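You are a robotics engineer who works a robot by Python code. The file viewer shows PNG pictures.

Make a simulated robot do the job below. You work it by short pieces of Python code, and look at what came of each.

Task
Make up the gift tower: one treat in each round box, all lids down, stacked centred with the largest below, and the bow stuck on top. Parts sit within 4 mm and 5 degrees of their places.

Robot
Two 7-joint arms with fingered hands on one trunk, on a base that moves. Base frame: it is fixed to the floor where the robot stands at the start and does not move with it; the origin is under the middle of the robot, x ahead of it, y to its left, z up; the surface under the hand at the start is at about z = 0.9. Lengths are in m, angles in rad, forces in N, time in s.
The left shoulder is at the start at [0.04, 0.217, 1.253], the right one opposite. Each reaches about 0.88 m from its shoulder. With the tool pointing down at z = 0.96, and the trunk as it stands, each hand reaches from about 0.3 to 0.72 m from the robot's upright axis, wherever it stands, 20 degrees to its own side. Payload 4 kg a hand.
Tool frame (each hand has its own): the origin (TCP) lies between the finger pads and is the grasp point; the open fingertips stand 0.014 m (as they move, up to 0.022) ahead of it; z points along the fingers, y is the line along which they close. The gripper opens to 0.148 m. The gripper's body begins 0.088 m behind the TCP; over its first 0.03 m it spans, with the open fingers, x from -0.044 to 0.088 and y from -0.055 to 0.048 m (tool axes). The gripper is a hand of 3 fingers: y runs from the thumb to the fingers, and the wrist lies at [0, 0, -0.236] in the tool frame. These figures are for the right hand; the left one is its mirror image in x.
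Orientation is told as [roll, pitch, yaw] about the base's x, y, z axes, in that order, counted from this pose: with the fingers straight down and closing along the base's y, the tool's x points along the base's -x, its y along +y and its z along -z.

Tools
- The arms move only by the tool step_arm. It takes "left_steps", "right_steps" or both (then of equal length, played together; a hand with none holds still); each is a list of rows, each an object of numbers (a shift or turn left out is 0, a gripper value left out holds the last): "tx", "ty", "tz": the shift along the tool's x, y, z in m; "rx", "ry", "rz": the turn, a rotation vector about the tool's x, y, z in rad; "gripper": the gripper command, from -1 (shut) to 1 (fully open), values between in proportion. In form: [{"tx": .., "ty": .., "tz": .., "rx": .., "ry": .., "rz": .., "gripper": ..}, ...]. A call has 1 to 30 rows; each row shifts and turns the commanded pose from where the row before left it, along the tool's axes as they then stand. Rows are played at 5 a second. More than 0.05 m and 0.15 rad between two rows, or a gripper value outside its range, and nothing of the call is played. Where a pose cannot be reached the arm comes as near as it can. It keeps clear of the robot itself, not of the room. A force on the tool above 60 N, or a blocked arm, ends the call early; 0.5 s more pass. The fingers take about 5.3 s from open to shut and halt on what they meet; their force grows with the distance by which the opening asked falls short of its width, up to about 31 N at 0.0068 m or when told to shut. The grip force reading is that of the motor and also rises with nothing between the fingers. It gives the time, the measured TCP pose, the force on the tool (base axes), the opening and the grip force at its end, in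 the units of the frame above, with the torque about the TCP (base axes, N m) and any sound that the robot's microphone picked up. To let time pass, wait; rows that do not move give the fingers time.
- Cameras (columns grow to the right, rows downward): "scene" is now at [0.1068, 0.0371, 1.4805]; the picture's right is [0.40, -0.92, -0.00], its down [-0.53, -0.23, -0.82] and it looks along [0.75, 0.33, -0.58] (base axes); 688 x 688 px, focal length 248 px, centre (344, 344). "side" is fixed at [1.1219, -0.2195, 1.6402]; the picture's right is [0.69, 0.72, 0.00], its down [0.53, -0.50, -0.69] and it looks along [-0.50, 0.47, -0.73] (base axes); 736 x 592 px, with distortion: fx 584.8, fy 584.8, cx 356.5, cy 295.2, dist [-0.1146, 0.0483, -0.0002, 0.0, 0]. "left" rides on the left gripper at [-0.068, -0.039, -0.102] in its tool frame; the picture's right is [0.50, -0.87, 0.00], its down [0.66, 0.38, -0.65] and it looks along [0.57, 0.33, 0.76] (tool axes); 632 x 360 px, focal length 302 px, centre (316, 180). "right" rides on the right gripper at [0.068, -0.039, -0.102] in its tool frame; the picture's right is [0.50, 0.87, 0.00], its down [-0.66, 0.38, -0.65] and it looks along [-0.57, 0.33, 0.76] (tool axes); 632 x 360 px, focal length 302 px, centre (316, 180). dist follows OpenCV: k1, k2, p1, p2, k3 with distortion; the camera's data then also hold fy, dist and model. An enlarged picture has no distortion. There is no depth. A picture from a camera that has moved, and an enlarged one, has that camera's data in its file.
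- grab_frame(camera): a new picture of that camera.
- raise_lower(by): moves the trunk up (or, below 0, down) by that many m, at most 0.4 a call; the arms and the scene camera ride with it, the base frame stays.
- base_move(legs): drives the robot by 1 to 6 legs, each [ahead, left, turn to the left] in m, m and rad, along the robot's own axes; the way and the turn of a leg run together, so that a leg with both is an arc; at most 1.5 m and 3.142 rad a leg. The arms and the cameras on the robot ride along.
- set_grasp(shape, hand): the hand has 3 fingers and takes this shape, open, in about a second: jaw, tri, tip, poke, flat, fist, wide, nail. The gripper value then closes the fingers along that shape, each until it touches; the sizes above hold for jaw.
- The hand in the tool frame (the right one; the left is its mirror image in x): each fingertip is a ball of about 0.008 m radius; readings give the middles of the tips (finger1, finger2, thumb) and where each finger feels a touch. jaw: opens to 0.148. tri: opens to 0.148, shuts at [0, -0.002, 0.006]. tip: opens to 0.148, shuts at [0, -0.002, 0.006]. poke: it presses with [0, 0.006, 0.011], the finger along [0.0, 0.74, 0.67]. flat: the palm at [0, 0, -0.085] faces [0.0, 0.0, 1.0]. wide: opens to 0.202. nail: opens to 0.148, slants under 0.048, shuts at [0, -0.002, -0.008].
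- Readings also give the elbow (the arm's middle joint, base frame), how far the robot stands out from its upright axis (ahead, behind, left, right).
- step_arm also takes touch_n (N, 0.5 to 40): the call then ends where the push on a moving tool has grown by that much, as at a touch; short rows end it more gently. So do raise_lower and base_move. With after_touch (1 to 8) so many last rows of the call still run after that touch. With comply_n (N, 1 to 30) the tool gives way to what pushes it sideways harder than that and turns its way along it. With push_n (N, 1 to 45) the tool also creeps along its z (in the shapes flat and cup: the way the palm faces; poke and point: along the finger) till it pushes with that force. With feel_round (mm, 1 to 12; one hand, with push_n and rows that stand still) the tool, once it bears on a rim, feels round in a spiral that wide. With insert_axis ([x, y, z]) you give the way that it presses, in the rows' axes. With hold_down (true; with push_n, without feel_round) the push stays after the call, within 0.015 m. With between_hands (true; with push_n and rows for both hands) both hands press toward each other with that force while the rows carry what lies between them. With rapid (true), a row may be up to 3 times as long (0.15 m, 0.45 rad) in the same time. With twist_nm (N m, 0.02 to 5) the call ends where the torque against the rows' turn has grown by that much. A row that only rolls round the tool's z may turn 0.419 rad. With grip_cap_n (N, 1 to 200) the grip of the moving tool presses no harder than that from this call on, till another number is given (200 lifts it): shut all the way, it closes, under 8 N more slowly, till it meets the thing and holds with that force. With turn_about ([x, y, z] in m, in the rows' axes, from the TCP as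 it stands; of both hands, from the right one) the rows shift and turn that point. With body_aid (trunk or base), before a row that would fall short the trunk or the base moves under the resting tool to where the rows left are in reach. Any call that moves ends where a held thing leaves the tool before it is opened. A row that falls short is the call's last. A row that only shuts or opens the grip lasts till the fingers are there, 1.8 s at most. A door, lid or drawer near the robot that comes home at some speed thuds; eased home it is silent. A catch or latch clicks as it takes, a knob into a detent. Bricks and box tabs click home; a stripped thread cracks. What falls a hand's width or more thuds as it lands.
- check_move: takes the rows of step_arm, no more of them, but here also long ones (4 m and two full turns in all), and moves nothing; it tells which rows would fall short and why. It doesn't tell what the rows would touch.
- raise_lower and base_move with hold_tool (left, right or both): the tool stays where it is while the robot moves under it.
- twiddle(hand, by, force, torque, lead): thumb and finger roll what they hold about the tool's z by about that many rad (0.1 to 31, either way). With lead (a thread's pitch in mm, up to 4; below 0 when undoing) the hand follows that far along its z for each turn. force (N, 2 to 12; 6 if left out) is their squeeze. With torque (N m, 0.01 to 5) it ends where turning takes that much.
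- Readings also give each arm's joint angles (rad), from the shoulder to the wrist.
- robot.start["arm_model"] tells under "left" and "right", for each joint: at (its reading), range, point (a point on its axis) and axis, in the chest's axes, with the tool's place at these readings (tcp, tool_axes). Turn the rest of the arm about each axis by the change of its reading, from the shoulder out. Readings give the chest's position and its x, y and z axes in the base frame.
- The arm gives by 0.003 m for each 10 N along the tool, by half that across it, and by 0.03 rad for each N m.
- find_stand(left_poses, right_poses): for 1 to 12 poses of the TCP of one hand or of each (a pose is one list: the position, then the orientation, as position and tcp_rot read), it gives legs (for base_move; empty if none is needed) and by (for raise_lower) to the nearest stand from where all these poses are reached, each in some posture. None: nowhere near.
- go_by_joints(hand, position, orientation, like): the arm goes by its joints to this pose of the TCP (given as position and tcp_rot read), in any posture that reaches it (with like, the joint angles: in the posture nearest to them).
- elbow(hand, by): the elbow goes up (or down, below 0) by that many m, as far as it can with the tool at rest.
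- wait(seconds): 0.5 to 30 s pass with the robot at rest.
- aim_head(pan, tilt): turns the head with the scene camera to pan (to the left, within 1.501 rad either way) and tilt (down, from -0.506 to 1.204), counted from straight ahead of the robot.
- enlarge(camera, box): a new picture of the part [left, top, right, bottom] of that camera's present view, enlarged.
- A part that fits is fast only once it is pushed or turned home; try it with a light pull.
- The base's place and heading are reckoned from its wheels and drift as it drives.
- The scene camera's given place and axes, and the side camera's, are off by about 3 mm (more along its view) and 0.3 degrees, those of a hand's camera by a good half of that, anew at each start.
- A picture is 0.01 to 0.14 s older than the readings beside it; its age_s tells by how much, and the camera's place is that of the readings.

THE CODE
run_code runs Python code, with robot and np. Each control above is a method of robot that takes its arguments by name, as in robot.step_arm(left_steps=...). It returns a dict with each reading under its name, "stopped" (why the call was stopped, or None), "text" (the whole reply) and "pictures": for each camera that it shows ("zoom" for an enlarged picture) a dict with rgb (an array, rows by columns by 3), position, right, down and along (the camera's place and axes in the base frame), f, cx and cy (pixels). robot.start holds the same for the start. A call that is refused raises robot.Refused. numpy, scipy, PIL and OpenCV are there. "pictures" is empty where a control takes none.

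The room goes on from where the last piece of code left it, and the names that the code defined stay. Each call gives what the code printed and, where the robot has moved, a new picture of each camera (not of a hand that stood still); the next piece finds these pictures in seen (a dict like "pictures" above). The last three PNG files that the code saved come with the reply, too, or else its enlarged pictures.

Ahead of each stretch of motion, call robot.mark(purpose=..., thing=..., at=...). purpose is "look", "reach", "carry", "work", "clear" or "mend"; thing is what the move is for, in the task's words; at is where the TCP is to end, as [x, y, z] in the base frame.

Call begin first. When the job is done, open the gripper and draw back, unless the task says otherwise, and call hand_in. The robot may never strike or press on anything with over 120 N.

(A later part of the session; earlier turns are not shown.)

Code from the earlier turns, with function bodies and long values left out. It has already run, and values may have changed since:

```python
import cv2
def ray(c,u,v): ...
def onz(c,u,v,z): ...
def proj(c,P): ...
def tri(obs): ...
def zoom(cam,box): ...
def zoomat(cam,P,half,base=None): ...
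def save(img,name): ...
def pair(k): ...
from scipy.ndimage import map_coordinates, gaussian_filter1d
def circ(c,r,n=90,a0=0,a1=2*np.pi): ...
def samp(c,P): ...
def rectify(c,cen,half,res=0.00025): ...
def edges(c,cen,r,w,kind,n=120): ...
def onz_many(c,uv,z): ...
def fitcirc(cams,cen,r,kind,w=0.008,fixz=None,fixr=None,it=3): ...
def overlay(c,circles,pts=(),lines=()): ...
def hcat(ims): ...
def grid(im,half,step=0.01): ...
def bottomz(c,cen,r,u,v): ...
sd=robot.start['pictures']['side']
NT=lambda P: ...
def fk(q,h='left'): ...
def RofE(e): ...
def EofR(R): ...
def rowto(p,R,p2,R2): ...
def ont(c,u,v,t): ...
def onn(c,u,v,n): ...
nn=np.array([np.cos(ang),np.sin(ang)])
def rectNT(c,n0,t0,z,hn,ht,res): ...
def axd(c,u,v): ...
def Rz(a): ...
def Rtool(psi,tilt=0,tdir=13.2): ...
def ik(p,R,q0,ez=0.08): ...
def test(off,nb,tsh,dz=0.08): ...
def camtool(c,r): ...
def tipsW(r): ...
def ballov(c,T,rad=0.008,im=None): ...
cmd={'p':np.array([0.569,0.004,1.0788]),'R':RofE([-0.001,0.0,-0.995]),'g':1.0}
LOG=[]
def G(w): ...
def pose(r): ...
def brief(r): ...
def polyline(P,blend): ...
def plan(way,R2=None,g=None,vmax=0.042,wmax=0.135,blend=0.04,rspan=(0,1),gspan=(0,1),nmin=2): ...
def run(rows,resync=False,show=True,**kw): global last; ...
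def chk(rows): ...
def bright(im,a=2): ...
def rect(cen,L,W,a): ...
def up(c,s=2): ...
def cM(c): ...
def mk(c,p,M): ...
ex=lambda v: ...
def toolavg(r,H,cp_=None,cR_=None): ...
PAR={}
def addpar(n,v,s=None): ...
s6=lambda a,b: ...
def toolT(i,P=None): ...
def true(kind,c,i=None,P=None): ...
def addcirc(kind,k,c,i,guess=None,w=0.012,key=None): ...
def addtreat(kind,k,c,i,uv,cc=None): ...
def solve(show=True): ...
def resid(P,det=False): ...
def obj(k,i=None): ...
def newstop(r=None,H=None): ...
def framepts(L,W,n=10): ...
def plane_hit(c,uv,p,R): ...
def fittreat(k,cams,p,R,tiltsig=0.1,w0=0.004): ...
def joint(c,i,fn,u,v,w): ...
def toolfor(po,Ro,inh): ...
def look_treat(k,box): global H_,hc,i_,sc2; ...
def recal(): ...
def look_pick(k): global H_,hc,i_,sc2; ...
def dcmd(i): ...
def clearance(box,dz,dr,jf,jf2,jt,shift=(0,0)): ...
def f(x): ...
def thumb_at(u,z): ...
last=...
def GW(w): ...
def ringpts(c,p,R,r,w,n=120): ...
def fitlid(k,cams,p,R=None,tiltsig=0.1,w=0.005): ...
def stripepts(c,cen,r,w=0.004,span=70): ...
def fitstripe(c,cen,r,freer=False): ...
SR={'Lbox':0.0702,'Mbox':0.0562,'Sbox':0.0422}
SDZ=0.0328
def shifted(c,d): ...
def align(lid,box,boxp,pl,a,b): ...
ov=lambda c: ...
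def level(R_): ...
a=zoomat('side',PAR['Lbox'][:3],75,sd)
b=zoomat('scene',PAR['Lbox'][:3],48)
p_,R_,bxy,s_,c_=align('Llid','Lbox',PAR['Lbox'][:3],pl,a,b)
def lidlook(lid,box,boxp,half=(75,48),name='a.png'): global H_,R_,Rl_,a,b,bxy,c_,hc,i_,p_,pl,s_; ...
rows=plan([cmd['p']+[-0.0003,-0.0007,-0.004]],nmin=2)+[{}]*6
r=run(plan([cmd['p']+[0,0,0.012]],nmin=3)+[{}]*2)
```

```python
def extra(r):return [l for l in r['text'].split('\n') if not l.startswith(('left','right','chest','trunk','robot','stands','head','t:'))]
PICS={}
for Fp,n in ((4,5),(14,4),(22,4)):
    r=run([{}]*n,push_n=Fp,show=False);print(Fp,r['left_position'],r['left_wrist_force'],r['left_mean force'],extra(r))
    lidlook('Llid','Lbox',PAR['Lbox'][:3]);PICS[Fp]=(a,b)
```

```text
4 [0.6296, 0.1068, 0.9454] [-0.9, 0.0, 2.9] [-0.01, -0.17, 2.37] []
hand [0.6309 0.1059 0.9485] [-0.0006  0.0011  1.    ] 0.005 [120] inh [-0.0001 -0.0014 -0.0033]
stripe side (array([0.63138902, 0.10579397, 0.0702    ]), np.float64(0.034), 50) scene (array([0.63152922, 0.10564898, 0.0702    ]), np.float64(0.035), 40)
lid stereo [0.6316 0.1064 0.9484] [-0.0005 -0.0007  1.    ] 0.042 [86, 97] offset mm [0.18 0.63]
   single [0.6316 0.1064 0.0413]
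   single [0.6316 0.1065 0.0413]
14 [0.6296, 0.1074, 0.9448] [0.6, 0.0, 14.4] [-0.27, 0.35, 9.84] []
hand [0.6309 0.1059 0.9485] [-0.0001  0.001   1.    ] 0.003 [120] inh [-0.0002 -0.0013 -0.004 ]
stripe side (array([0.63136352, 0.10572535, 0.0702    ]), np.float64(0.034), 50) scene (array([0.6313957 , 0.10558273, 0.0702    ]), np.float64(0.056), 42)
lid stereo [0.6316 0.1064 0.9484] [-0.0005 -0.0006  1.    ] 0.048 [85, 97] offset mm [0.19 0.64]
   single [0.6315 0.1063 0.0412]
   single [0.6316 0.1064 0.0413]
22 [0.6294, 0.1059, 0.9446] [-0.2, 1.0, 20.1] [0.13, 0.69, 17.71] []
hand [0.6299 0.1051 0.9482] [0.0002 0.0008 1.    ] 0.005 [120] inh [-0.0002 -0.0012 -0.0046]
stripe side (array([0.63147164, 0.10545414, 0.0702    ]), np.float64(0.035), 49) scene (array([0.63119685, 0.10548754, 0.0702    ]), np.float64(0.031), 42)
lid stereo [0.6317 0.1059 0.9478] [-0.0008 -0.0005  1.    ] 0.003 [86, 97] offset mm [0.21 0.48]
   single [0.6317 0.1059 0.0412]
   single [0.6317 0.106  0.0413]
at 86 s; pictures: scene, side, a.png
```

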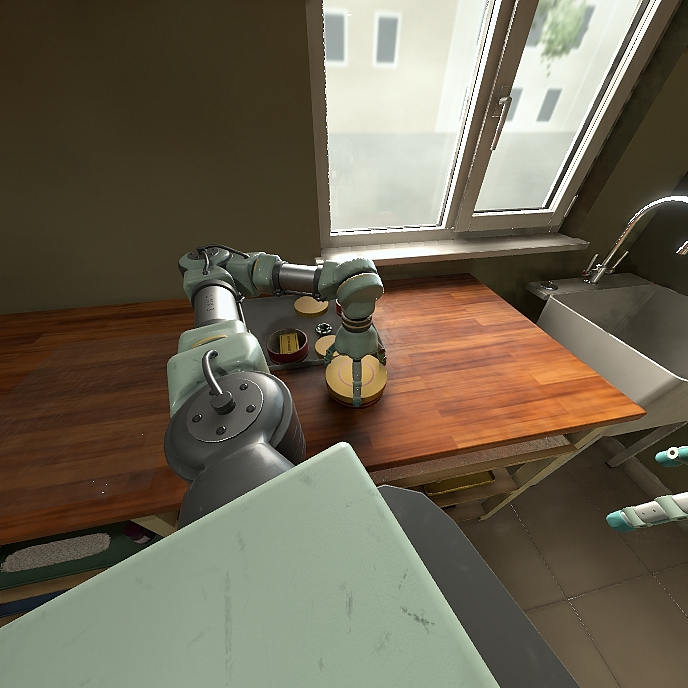

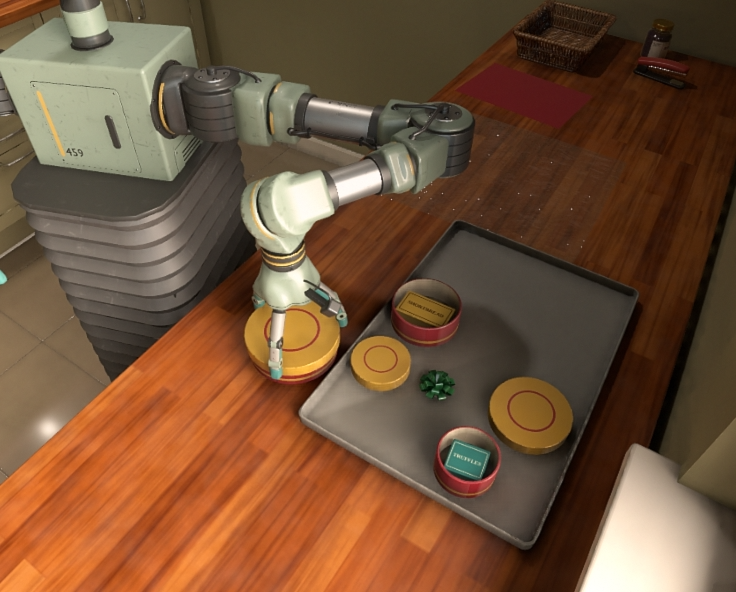

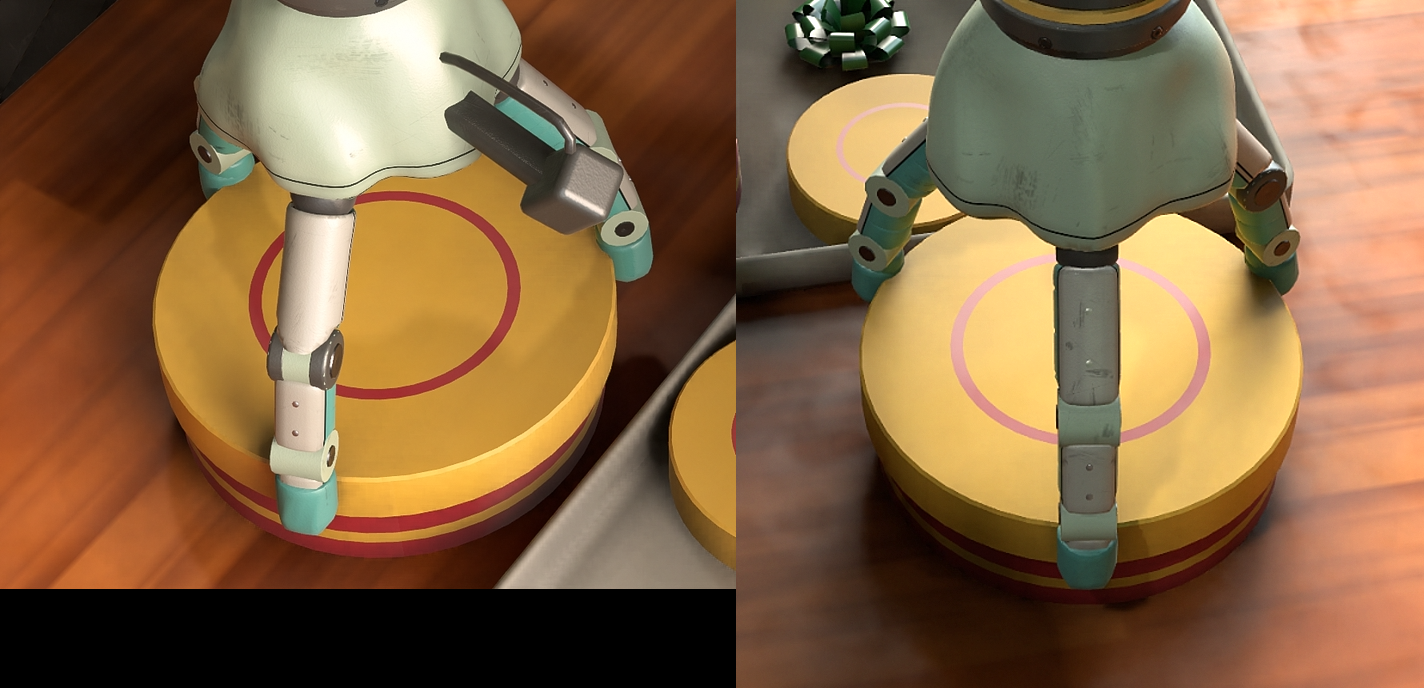

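```python
def edge_y(im,x,y0,y1,ch=1):
    v=im[y0:y1,x-6:x+7,ch].astype(float).mean(1);g=np.abs(np.gradient(gaussian_filter1d(v,0.8)));i=np.argmax(g);w=g[max(0,i-2):i+3];return round(y0+(np.arange(max(0,i-2),max(0,i-2)+len(w))*w).sum()/w.sum(),2)
for Fp,(a,b) in PICS.items():
    A,B=a['rgb'],b['rgb']
    print(Fp,a['f'],a['cx'],a['cy'],b['f'],b['cx'],b['cy'],b['position'])
    print('  side ring in',edge_y(A,385,380,392),'lid bottom',edge_y(A,385,508,525),'stripe top',edge_y(A,385,526,537),'| scene ring',edge_y(B,320,425,438,2),'lid bottom',edge_y(B,290,540,562),'stripe',edge_y(B,290,568,580))
    print('  ',[np.round(fitcirc([c],[0.6316,0.1062,0.9484],0.0412,'ring',w=0.005,fixz=0.9484)[0],5) for c in (true('side',a),true('scene',b))])
save(hcat([cv2.resize(PICS[k][0]['rgb'][370:570,330:480],None,fx=3,fy=3,interpolation=cv2.INTER_CUBIC) for k in PICS]),'a.png')
```

```text
4 2819.4 696.6 127.0 1776.5 258.0 136.2 [0.2324 0.1131 1.3916]
  side ring in 386.02 lid bottom 514.42 stripe top 531.39 | scene ring 425.66 lid bottom 557.95 stripe 573.97
   [array([0.63154, 0.10638, 0.9484 , 0.04126]), array([0.63174, 0.10633, 0.9484 , 0.04128])]
14 2819.4 696.6 127.0 1776.5 258.0 136.2 [0.2311 0.1133 1.3917]
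  side ring in 386.05 lid bottom 514.6 stripe top 531.52 | scene ring 426.09 lid bottom 556.75 stripe 572.85
   [array([0.63152, 0.10631, 0.9484 , 0.04125]), array([0.6316 , 0.10625, 0.9484 , 0.04127])]
22 2819.4 696.6 127.0 1776.5 258.0 136.2 [0.2304 0.1134 1.3918]
  side ring in 388.2 lid bottom 516.67 stripe top 532.25 | scene ring 429.23 lid bottom 557.62 stripe 572.69
   [array([0.63211, 0.10562, 0.9484 , 0.04119]), array([0.63084, 0.10601, 0.9484 , 0.0412 ])]
at 86 s; pictures: a.png
```

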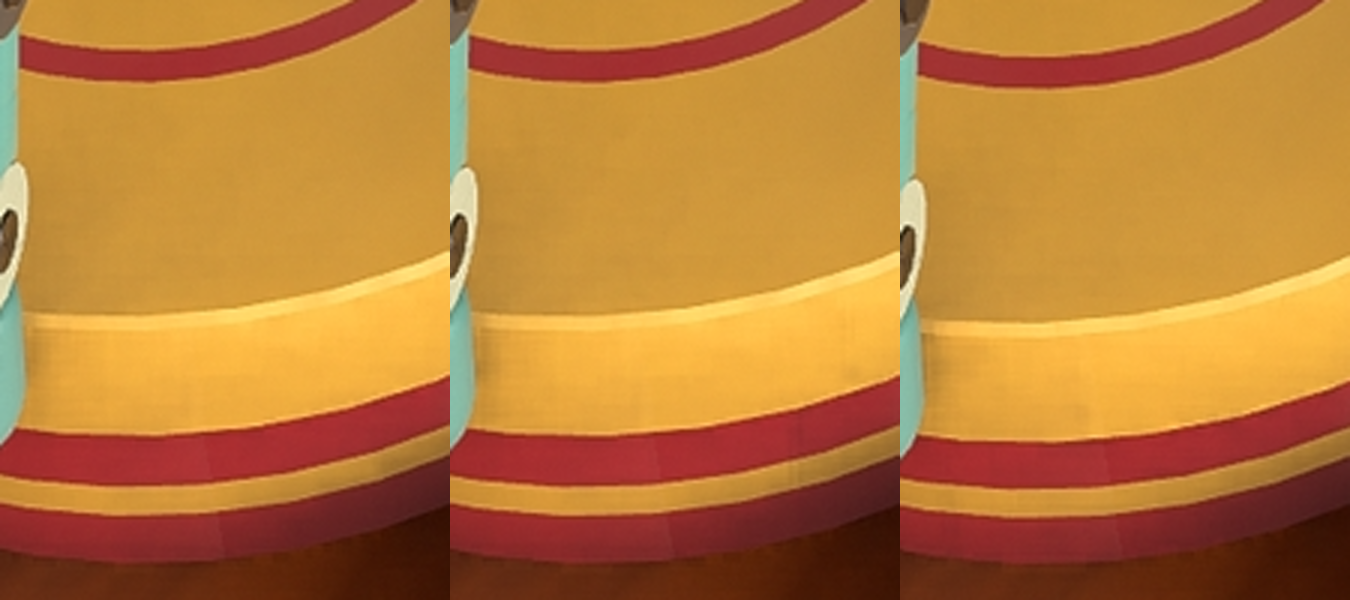

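```python
def regist(b0,b1):
    # apparent world shift of static things between two head-camera pictures
    out=[]
    for cen in ([0.60,-0.005,0.9012],[0.55,0.18,0.9012],[0.535,0.10,0.9012],[0.841,0.213,0.917]):
        A=rectify(true('scene',b0),cen,0.02,0.0002).astype(np.float32).mean(2);B=rectify(true('scene',b1),cen,0.02,0.0002).astype(np.float32).mean(2)
        try:
            cc,M=cv2.findTransformECC(A,B,np.eye(2,3,dtype=np.float32),cv2.MOTION_TRANSLATION,(3,100,1e-6));out.append((round(-M[1,2]*0.2,2),round(-M[0,2]*0.2,2),round(cc,3)))
        except Exception as e:out.append(None)
    return np.array([o for o in out if o])
for k in (14,22):print(k,regist(PICS[4][1],PICS[k][1]))
for t in range(3):
    lidlook('Llid','Lbox',PAR['Lbox'][:3])
print(robot.grab_frame(camera='side')['text'][:260])
```

```text
14 [[-0.22       -0.01        1.        ]
 [-0.04       -0.12        0.997     ]
 [-0.58999997  0.58999997  0.999     ]
 [-0.01        0.01        0.994     ]]
22 [[-0.30000001 -0.02        1.        ]
 [ 0.13       -0.50999999  0.996     ]
 [-0.81999999 -0.25        0.998     ]
 [ 0.08        0.08        0.994     ]]
hand [0.6299 0.1051 0.9482] [0.0001 0.0005 1.    ] 0.003 [120] inh [-0.0002 -0.0012 -0.0046]
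stripe side (array([0.63148199, 0.10547166, 0.0702    ]), np.float64(0.035), 48) scene (array([0.63119075, 0.10547449, 0.0702    ]), np.float64(0.033), 41)
lid stereo [0.6317 0.106  0.9478] [-0.0006 -0.0002  1.    ] 0.048 [86, 97] offset mm [0.21 0.48]
   single [0.6317 0.1059 0.0412]
   single [0.6317 0.106  0.0413]
hand [0.6299 0.1051 0.9482] [0.0003 0.0005 1.    ] 0.004 [120] inh [-0.0002 -0.0012 -0.0046]
stripe side (array([0.63148577, 0.10546681, 0.0702    ]), np.float64(0.037), 48) scene (array([0.63118116, 0.10547998, 0.0702    ]), np.float64(0.033), 45)
lid stereo [0.6317 0.1059 0.9478] [-0.0004 -0.0003  1.    ] 0.048 [86, 97] offset mm [0.21 0.48]
   single [0.6317 0.1059 0.0412]
   single [0.6317 0.106  0.0413]
hand [0.6299 0.1051 0.9482] [0.0001 0.0007 1.    ] 0.002 [120] inh [-0.0002 -0.0012 -0.0046]
stripe side (array([0.63147353, 0.10545916, 0.0702    ]), np.float64(0.034), 49) scene (array([0.63118555, 0.10548758, 0.0702    ]), np.float64(0.033), 41)
lid stereo [0.6317 0.1059 0.9478] [-0.0006 -0.0004  1.    ] 0.048 [86, 97] offset mm [0.21 0.48]
   single [0.6317 0.1059 0.0412]
   single [0.6317 0.106  0.0413]
taken
at 86 s; pictures: a.png
```

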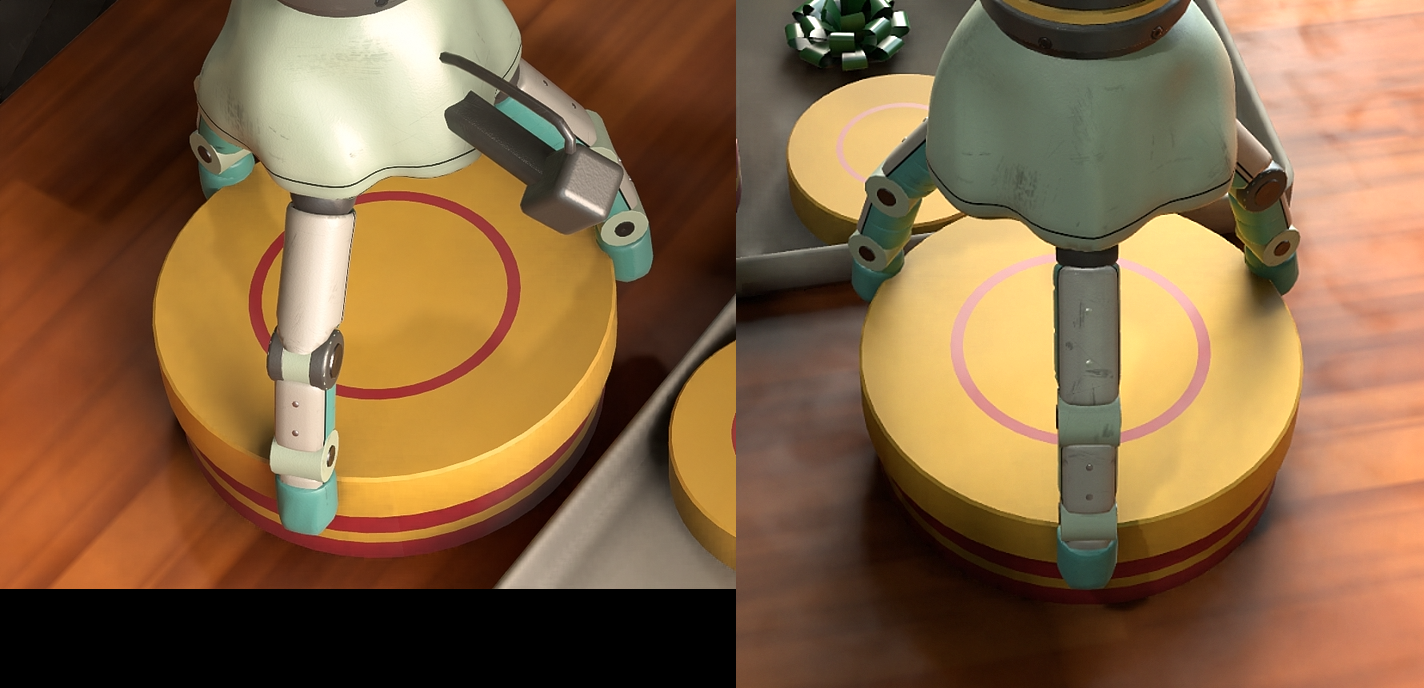

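```python
cmd['p']=np.array([0.6298,0.1066,0.9358]);LOG.append((0,0,0,0,'reset'))
robot.mark(purpose='clear',thing='large lid',at=[0.63,0.107,0.99])
r=run(plan([cmd['p']+[0,0,0.0085]],nmin=2)+[{'gripper':GW(0.162)}])
Rl=Rtool(45);Ml=PAR['Mlid'][:3]+[-0.0012,-0.0012,0];ph=Ml+[0,0,0.033]+np.r_[-0.001*nn,0]
rows=plan([cmd['p']+[0,0,0.06],ph+np.r_[-0.012*nn,0.04],ph],Rl,GW(0.136),blend=0.035,vmax=0.042,rspan=(0.1,0.9),gspan=(0.2,0.8))
if 'left_touch' not in r and chk(rows):
    robot.mark(purpose='reach',thing='middle lid',at=(Ml-[0,0,0.002]).tolist())
    r=run(rows)
    i_,H_=newstop();hc=true('left',H_,i_);pl,Rl_,e,n=fitlid('Mlid',[hc],Ml);print(pl.round(4),Rl_[:,2].round(4),e,n,toolT(i_)[0].round(4))
    a=zoomat('side',PAR['Lbox'][:3],75,sd);b=zoomat('scene',PAR['Lbox'][:3],48);Ltop=align('Llid','Lbox',PAR['Lbox'][:3],np.array([0.6317,0.106,0.9484]),a,b)
```

```text
t 87.8 stop: None | p [0.6306 0.1076 0.9454] rot [-0.6 -0.1 33.1] | err mm [0.8 1.  1.1] mrad [1. 2. 2.]
  F [-0.8, 0.9, -0.2] T [-0.02, 0.02, -0.02] w 0.1604 gf 0.0 tips [[-0.0768, 0.0444, 0.0016], [0.0771, 0.0444, 0.002], [-0.0003, -0.0892, 0.002]]
  q [1.609, 1.581, -1.571, 2.384, -2.185, 1.939, 0.175] elb [0.6575, 0.3879, 1.1749] chest z 1.1724 {"left joints allow a turn about the tool's z of": [3.142, -2.793]}
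14 every row is in reach
t 91.7 stop: None | p [0.9682 0.2664 0.959 ] rot [ 0.2 -0.1 45. ] | err mm [0.5 0.  1.7] mrad [4. 1. 1.]
  F [0.1, 0.0, 0.4] T [0.01, 0.0, 0.0] w 0.135 gf 0.1 tips [[-0.0654, 0.0379, 0.0057], [0.0661, 0.038, 0.0061], [0.0002, -0.0753, 0.0056]]
  q [1.534, 1.363, -1.37, 0.653, -2.395, 2.042, -1.192] elb [0.689, 0.3166, 1.1763] chest z 1.1747 {"left joints allow a turn about the tool's z of": [1.745, -4.363]}
[0.9692 0.2661 0.925 ] [ 0.0017 -0.0012  1.    ] 0.044 [120] [0.968  0.2659 0.9587]
stripe side (array([0.6313358 , 0.10555302, 0.0702    ]), np.float64(0.034), 56) scene (array([0.63139571, 0.10540252, 0.0702    ]), np.float64(0.034), 44)
lid stereo [0.6316 0.106  0.9484] [-0.0004 -0.0007  1.    ] 0.05 [120, 120] offset mm [0.24 0.49]
   single [0.6316 0.106  0.0412]
   single [0.6316 0.1061 0.0413]
at 92 s; pictures: scene, left, side, 241_zoom.png, 243_zoom.png
```

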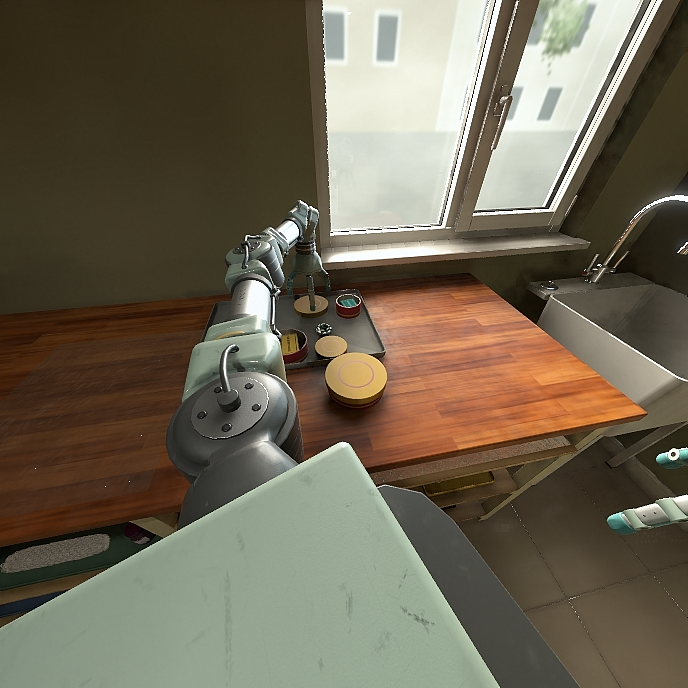

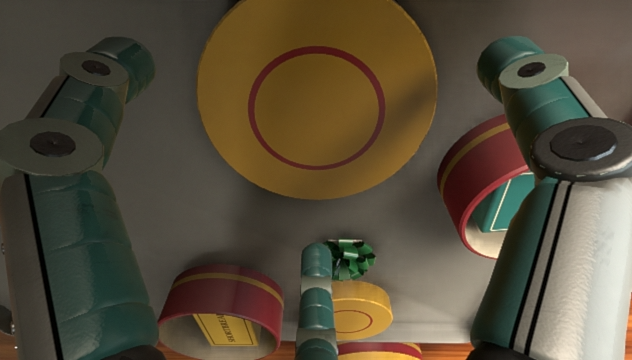

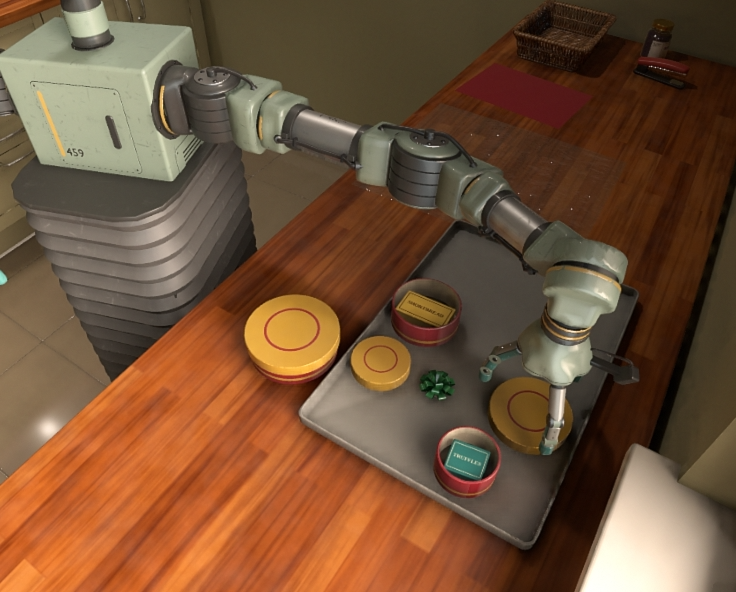

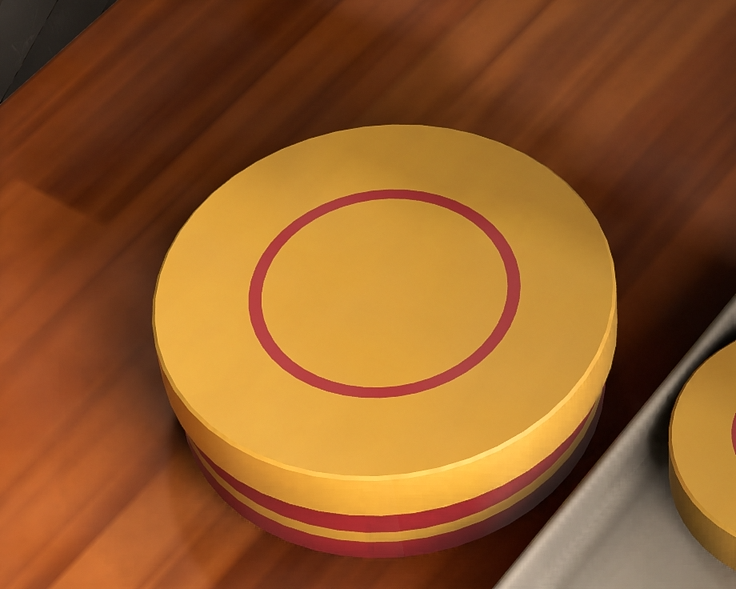

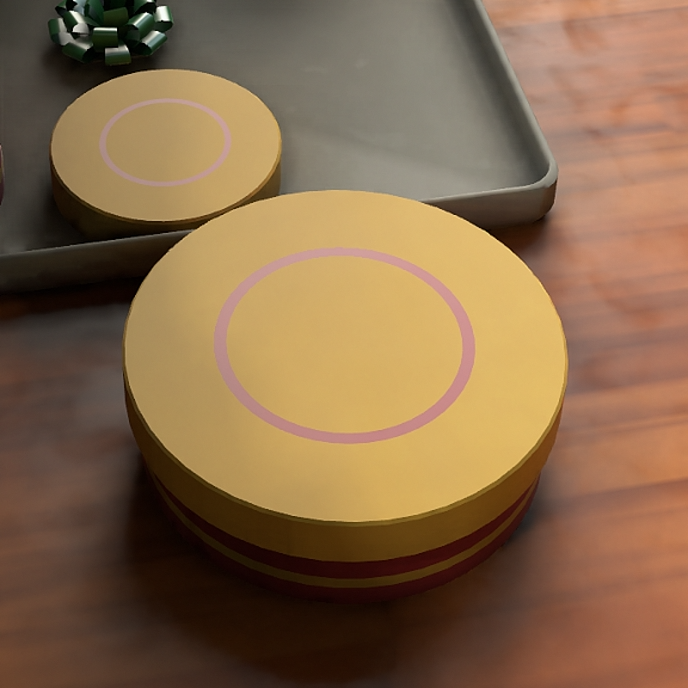

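```python
a=zoomat('side',PAR['Mbox'][:3],65,sd);q,e,n=fitcirc([true('side',a)],PAR['Mbox'][:3],0.053,'rim',w=0.005,fixz=PAR['Mbox'][2]);print(q.round(4),e,n,fitstripe(true('side',a),q[:3]-[0,0,SDZ],SR['Mbox']));Mb=q[:3].copy()
dd=pl-toolT(i_)[0]+[0,0,-0.002]
r=run(plan([cmd['p']+dd],vmax=0.012),touch_n=4)
assert not r['stopped']
r=run([{'gripper':-1}],grip_cap_n=20)
i_,H_=newstop();hc=true('left',H_,i_);pl,Rl_,e,n=fitlid('Mlid',[hc],pl);pt,Rt=toolT(i_);inh=(Rt.T@(pl-pt),Rt.T@Rl_);print(pl.round(4),Rl_[:,2].round(4),e,n,inh[0].round(4))
recal()
Rp=Rz(np.radians(-3))@level(Rl_);ph=Mb+[0,0,0.0255]-Rp@inh[0]+[-0.0005,0,0]
rows=plan([cmd['p']+np.r_[-0.003*nn,0.07],ph+[0,0,0.022],ph],Rp,blend=0.035,rspan=(0.1,0.9),vmax=0.035)
if all(t is not None for t in r.get('left_touch',[None])) and chk(rows):
    robot.mark(purpose='carry',thing='middle lid',at=(ph-[0,0,0.0225]).tolist())
    r=run(rows);lidlook('Mlid','Mbox',Mb,(65,42))
```

```text
[0.7387 0.2981 0.9491 0.0528] 0.00011188271633956123 [120] (array([0.73873994, 0.29812484, 0.0562    ]), np.float64(0.036), 61)
t 93.8 stop: None | p [0.9692 0.2673 0.9233] rot [ 0.2 -0.1 45. ] | err mm [0.3 0.8 1.7] mrad [4. 1. 1.]
  F [0.3, -0.3, 0.0] T [0.0, -0.02, -0.04] w 0.135 gf 0.0 tips [[-0.0654, 0.0379, 0.0057], [0.0661, 0.038, 0.0061], [0.0002, -0.0753, 0.0056]]
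  q [1.395, 1.358, -1.335, 0.641, -2.265, 1.916, -1.131] elb [0.6886, 0.3143, 1.1616] chest z 1.1747 {"left joints allow a turn about the tool's z of": [1.92, -4.189]}
t 95.4 stop: None | p [0.9692 0.2675 0.9233] rot [ 0.1 -0.1 45. ] | err mm [0.3 1.  1.7] mrad [3. 0. 1.]
  F [0.7, 0.2, 0.3] T [0.0, 0.0, 0.02] w 0.1134 gf 20.2 tips [[-0.0545, 0.032, 0.0063], [0.0549, 0.0308, 0.0057], [-0.0003, -0.0665, 0.0056]]
  q [1.393, 1.36, -1.335, 0.641, -2.264, 1.916, -1.129] elb [0.687, 0.3124, 1.1632] chest z 1.1747 {'left_mean force': [-0.09, 0.13, -0.12], 'left_touch': [[-0.0509, 0.0303, 0.0064], [0.0518, 0.0291, 0.0063], [-0.0011, -0.0607, 0.005]], 'right_mean force': [0.01, 0.22, 0.04], "left joints allow a turn about the tool's z of": [1.92, -4.189]}
[0.9702 0.2664 0.9255] [ 0.0004 -0.0017  1.    ] 0.045 [120] [-0.0003 -0.001  -0.0021]
recal [0.4 0.8 1.6 3.2 0.8 0.5]
12 every row is in reach
t 99.1 stop: None | p [0.7363 0.2979 0.9711] rot [ 0.2 -0.1 42.3] | err mm [-1.  -0.8 -1.4] mrad [2. 2. 4.]
  F [0.2, -0.2, 0.1] T [0.01, 0.01, 0.0] w 0.1134 gf 20.7 tips [[-0.0545, 0.032, 0.0063], [0.0551, 0.032, 0.0062], [-0.0001, -0.0648, 0.0061]]
  q [1.728, 2.018, -1.52, 1.988, -2.344, 2.218, -0.654] elb [0.5547, 0.5104, 1.154] chest z 1.1714 {'left_touch': [[-0.0512, 0.0306, 0.0056], [0.0519, 0.0297, 0.0059], [-0.0011, -0.0615, 0.0054]], "left joints allow a turn about the tool's z of": [2.618, -4.014]}
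hand [0.7374 0.2979 0.9736] [0.0012 0.0016 1.    ] 0.006 [120] inh [-0.0006 -0.0008 -0.0022]
stripe side (array([0.7388469 , 0.29805675, 0.0562    ]), np.float64(0.033), 61) scene (array([0.73942731, 0.29812061, 0.0562    ]), np.float64(0.035), 53)
lid stereo [0.7381 0.299  0.9733] [ 0.0026 -0.0022  1.    ] 0.049 [90, 82] offset mm [-0.7   0.96]
   single [0.7381 0.299  0.0331]
   single [0.7381 0.299  0.033 ]
at 99 s; pictures: scene, left, side, a.png
```

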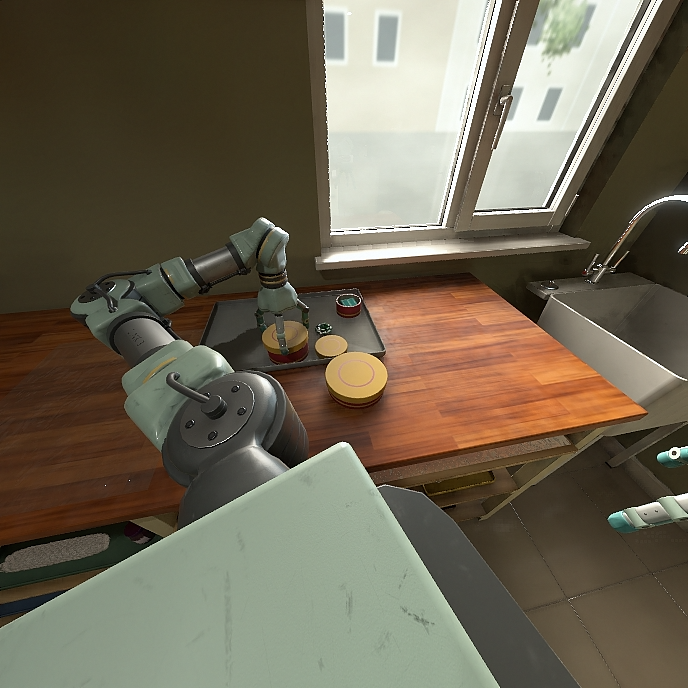

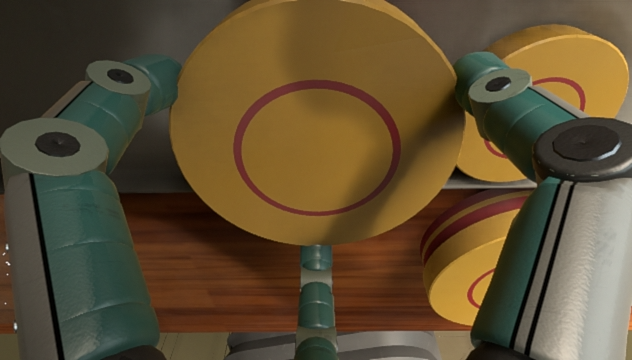

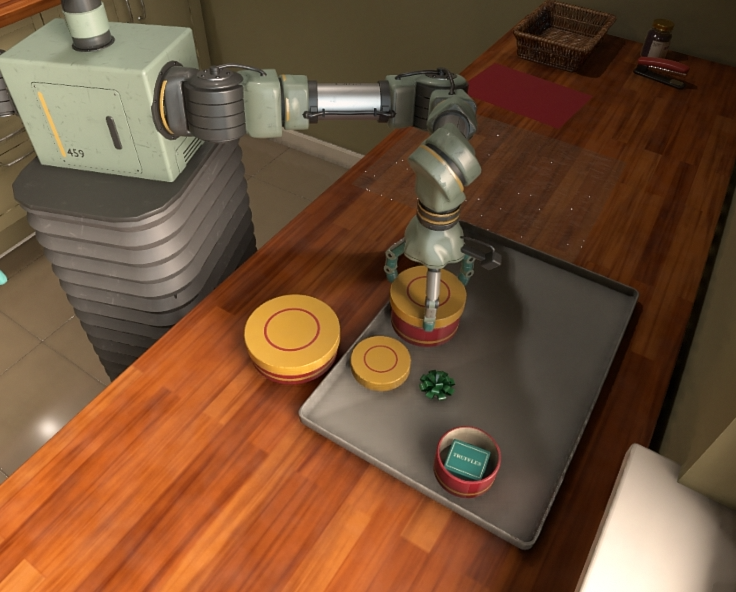

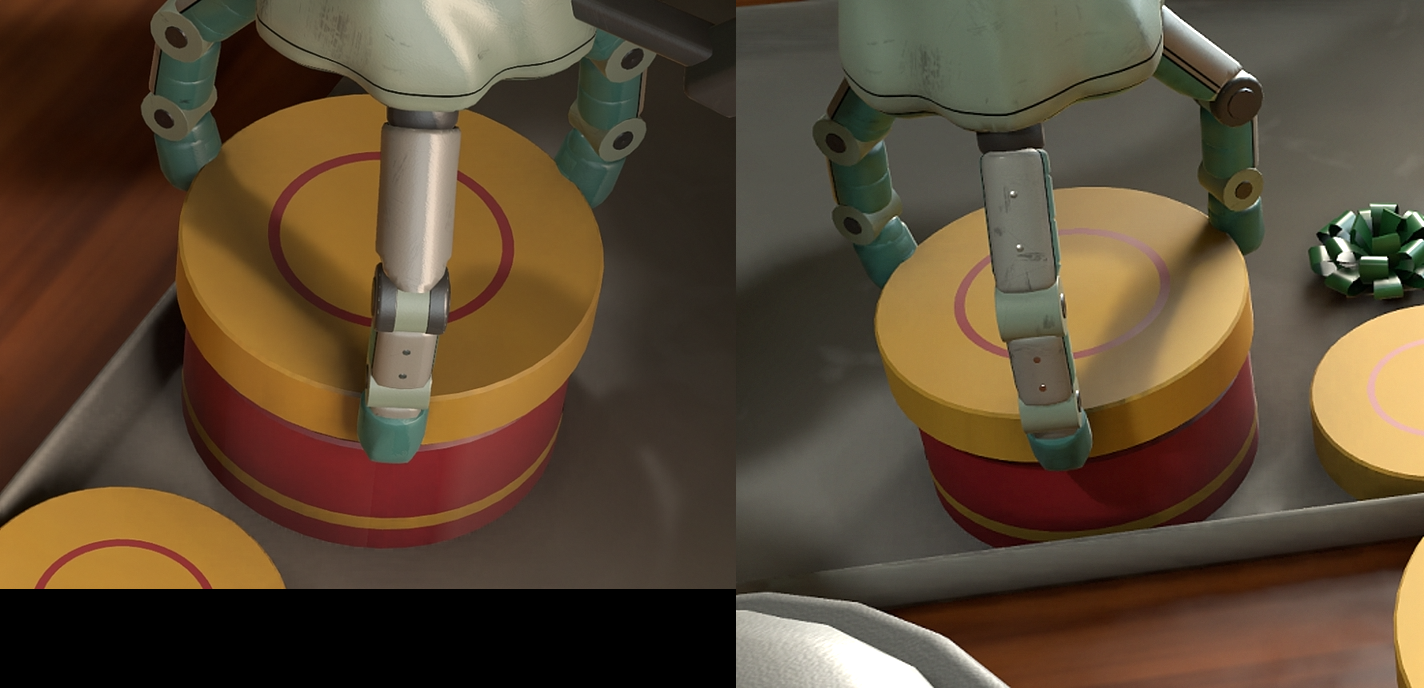

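```python
z0=last['left_position'][2];need=p_[2]-(Mb[2]+0.003)
p1=cmd['p']+[*(bxy-p_[:2]),-0.002];p2=p1+[0,0,-need+0.001]
r=run(plan([p1,p2],vmax=0.004,blend=0.001),touch_n=5);print(need,z0-r['left_position'][2])
if z0-r['left_position'][2]>need-0.004:
    robot.mark(purpose='work',thing='middle lid',at=cmd['p'].tolist())
    r=run([{}]*8,push_n=28);print(extra(r))
lidlook('Mlid','Mbox',Mb,(65,42))
```

```text
t 101.2 stop: None | p [0.7378 0.2986 0.9516] rot [ 0.1 -0.1 42.2] | err mm [-0.2  0.9  1.3] mrad [ 1. -1.  2.]
  F [0.2, -1.1, 2.3] T [0.05, -0.03, 0.0] w 0.1132 gf 19.5 tips [[-0.0557, 0.0319, 0.006], [0.0551, 0.032, 0.0062], [-0.0001, -0.0648, 0.0061]]
  q [1.756, 2.023, -1.604, 1.991, -2.332, 2.136, -0.609] elb [0.5541, 0.5093, 1.15] chest z 1.1714 {'left_touch': [[-0.0503, 0.0297, 0.0063], [0.0506, 0.0285, 0.0065], [-0.0004, -0.0604, 0.0045]], "left joints allow a turn about the tool's z of": [2.618, -4.014]}
0.021201811562172712 0.019499999999999962
t 102.9 stop: None | p [0.7364 0.2969 0.9478] rot [-0.2 -0.3 42.2] | err mm [-1.6 -0.8 -2.5] mrad [-0. -6.  3.]
  F [0.6, 2.0, 26.1] T [0.1, 0.01, -0.02] w 0.1121 gf 19.9 tips [[-0.0557, 0.0319, 0.006], [0.0545, 0.0326, 0.006], [-0.0001, -0.0648, 0.0061]]
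  q [1.758, 2.021, -1.625, 1.986, -2.327, 2.11, -0.595] elb [0.5542, 0.506, 1.1482] chest z 1.1713 {'left_mean force': [0.28, 1.53, 20.23], 'left_touch': [[-0.0525, 0.0298, 0.0059], [0.0493, 0.0307, 0.0056], [-0.0007, -0.0602, 0.0048]], 'right_mean force': [-0.06, 0.12, 0.02], "left joints allow a turn about the tool's z of": [2.618, -4.014]}
[]
hand [0.7379 0.2966 0.9522] [-0.0029  0.0035  1.    ] 0.005 [120] inh [-0.0012 -0.0006 -0.0046]
stripe side (array([0.73861379, 0.29745165, 0.0562    ]), np.float64(0.026), 51) scene (array([0.73846692, 0.29755403, 0.0562    ]), np.float64(0.038), 51)
lid stereo [0.7392 0.297  0.9511] [ 0.0001 -0.002   1.    ] 0.049 [90, 87] offset mm [ 0.56 -0.44]
   single [0.7392 0.297  0.033 ]
   single [0.7391 0.297  0.033 ]
at 103 s; pictures: scene, left, side, a.png
```

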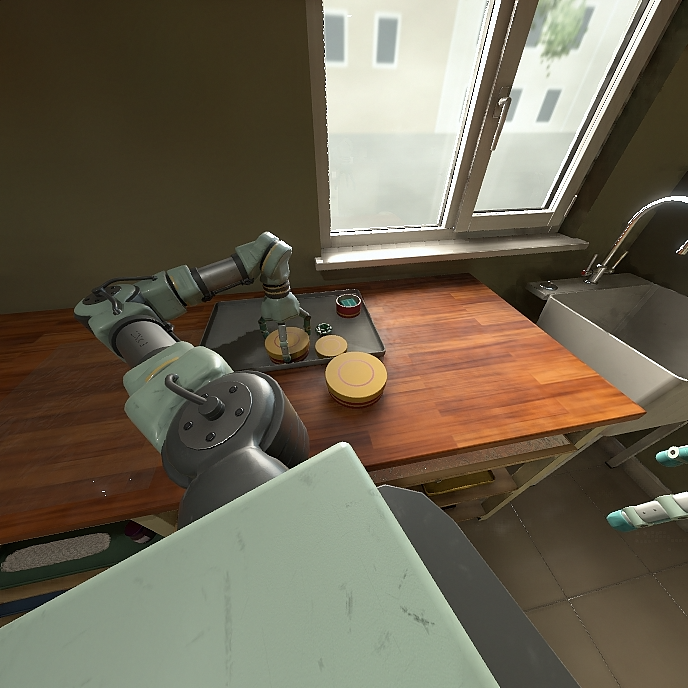

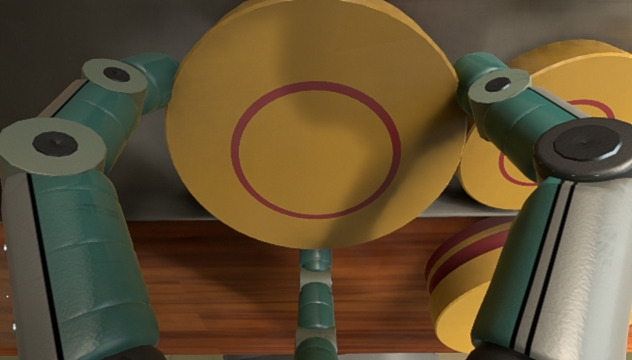

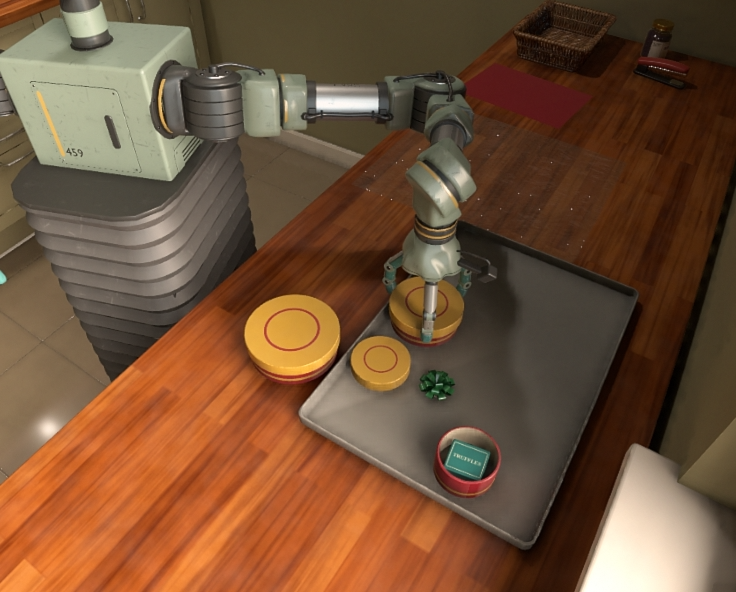

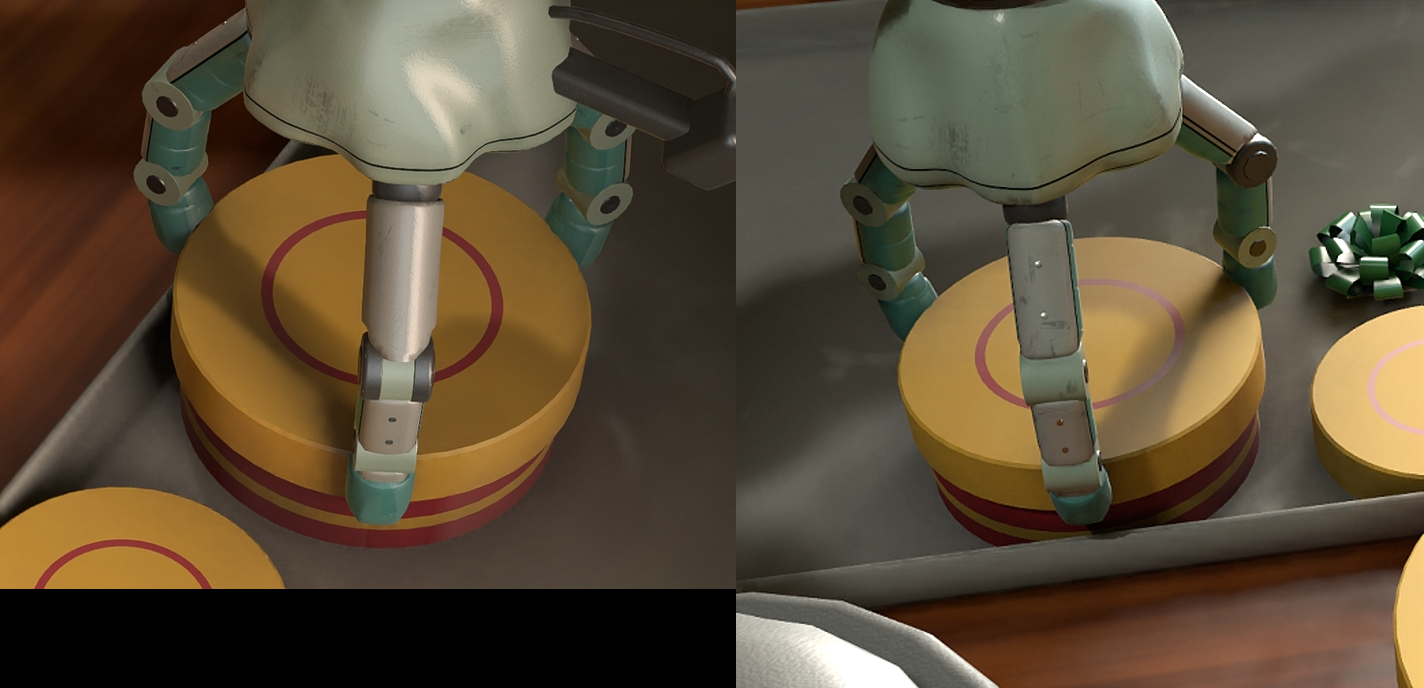

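```python
cmd['p']=np.array([cmd['p'][0],cmd['p'][1],0.9375]);LOG.append((0,0,0,0,'reset'))
r=run(plan([cmd['p']+[0,0,0.0185]],nmin=4)+[{}]*2)
lidlook('Mlid','Mbox',Mb,(65,42))
```

```text
t 104.2 stop: None | p [0.7381 0.2981 0.9559] rot [ 0.1 -0.1 42.2] | err mm [ 0.1  0.4 -0.1] mrad [ 1. -1.  2.]
  F [0.2, -0.1, -0.3] T [0.0, 0.02, 0.0] w 0.1128 gf 20.1 tips [[-0.0557, 0.0319, 0.006], [0.0552, 0.0316, 0.0068], [-0.0001, -0.0648, 0.0061]]
  q [1.73, 2.021, -1.58, 1.99, -2.32, 2.135, -0.606] elb [0.5531, 0.5032, 1.1509] chest z 1.1729 {'left_mean force': [-0.33, -0.05, -0.24], 'left_touch': [[-0.0505, 0.0296, 0.0067], [0.0504, 0.0293, 0.0062], [-0.001, -0.06, 0.0032]], 'right_mean force': [-0.46, -0.03, -0.06], "left joints allow a turn about the tool's z of": [2.618, -4.014]}
hand [0.739  0.2977 0.9585] [0.0002 0.0046 1.    ] 0.044 [120] inh [-0.0009 -0.0007 -0.0033]
stripe side (array([0.73884438, 0.29812963, 0.0562    ]), np.float64(0.032), 62) scene (array([0.73934324, 0.29814175, 0.0562    ]), np.float64(0.042), 55)
lid stereo [0.7394 0.2983 0.957 ] [0.0023 0.0001 1.    ] 0.051 [91, 86] offset mm [0.52 0.19]
   single [0.7394 0.2983 0.033 ]
   single [0.7394 0.2984 0.033 ]
at 104 s; pictures: scene, left, side, a.png
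```

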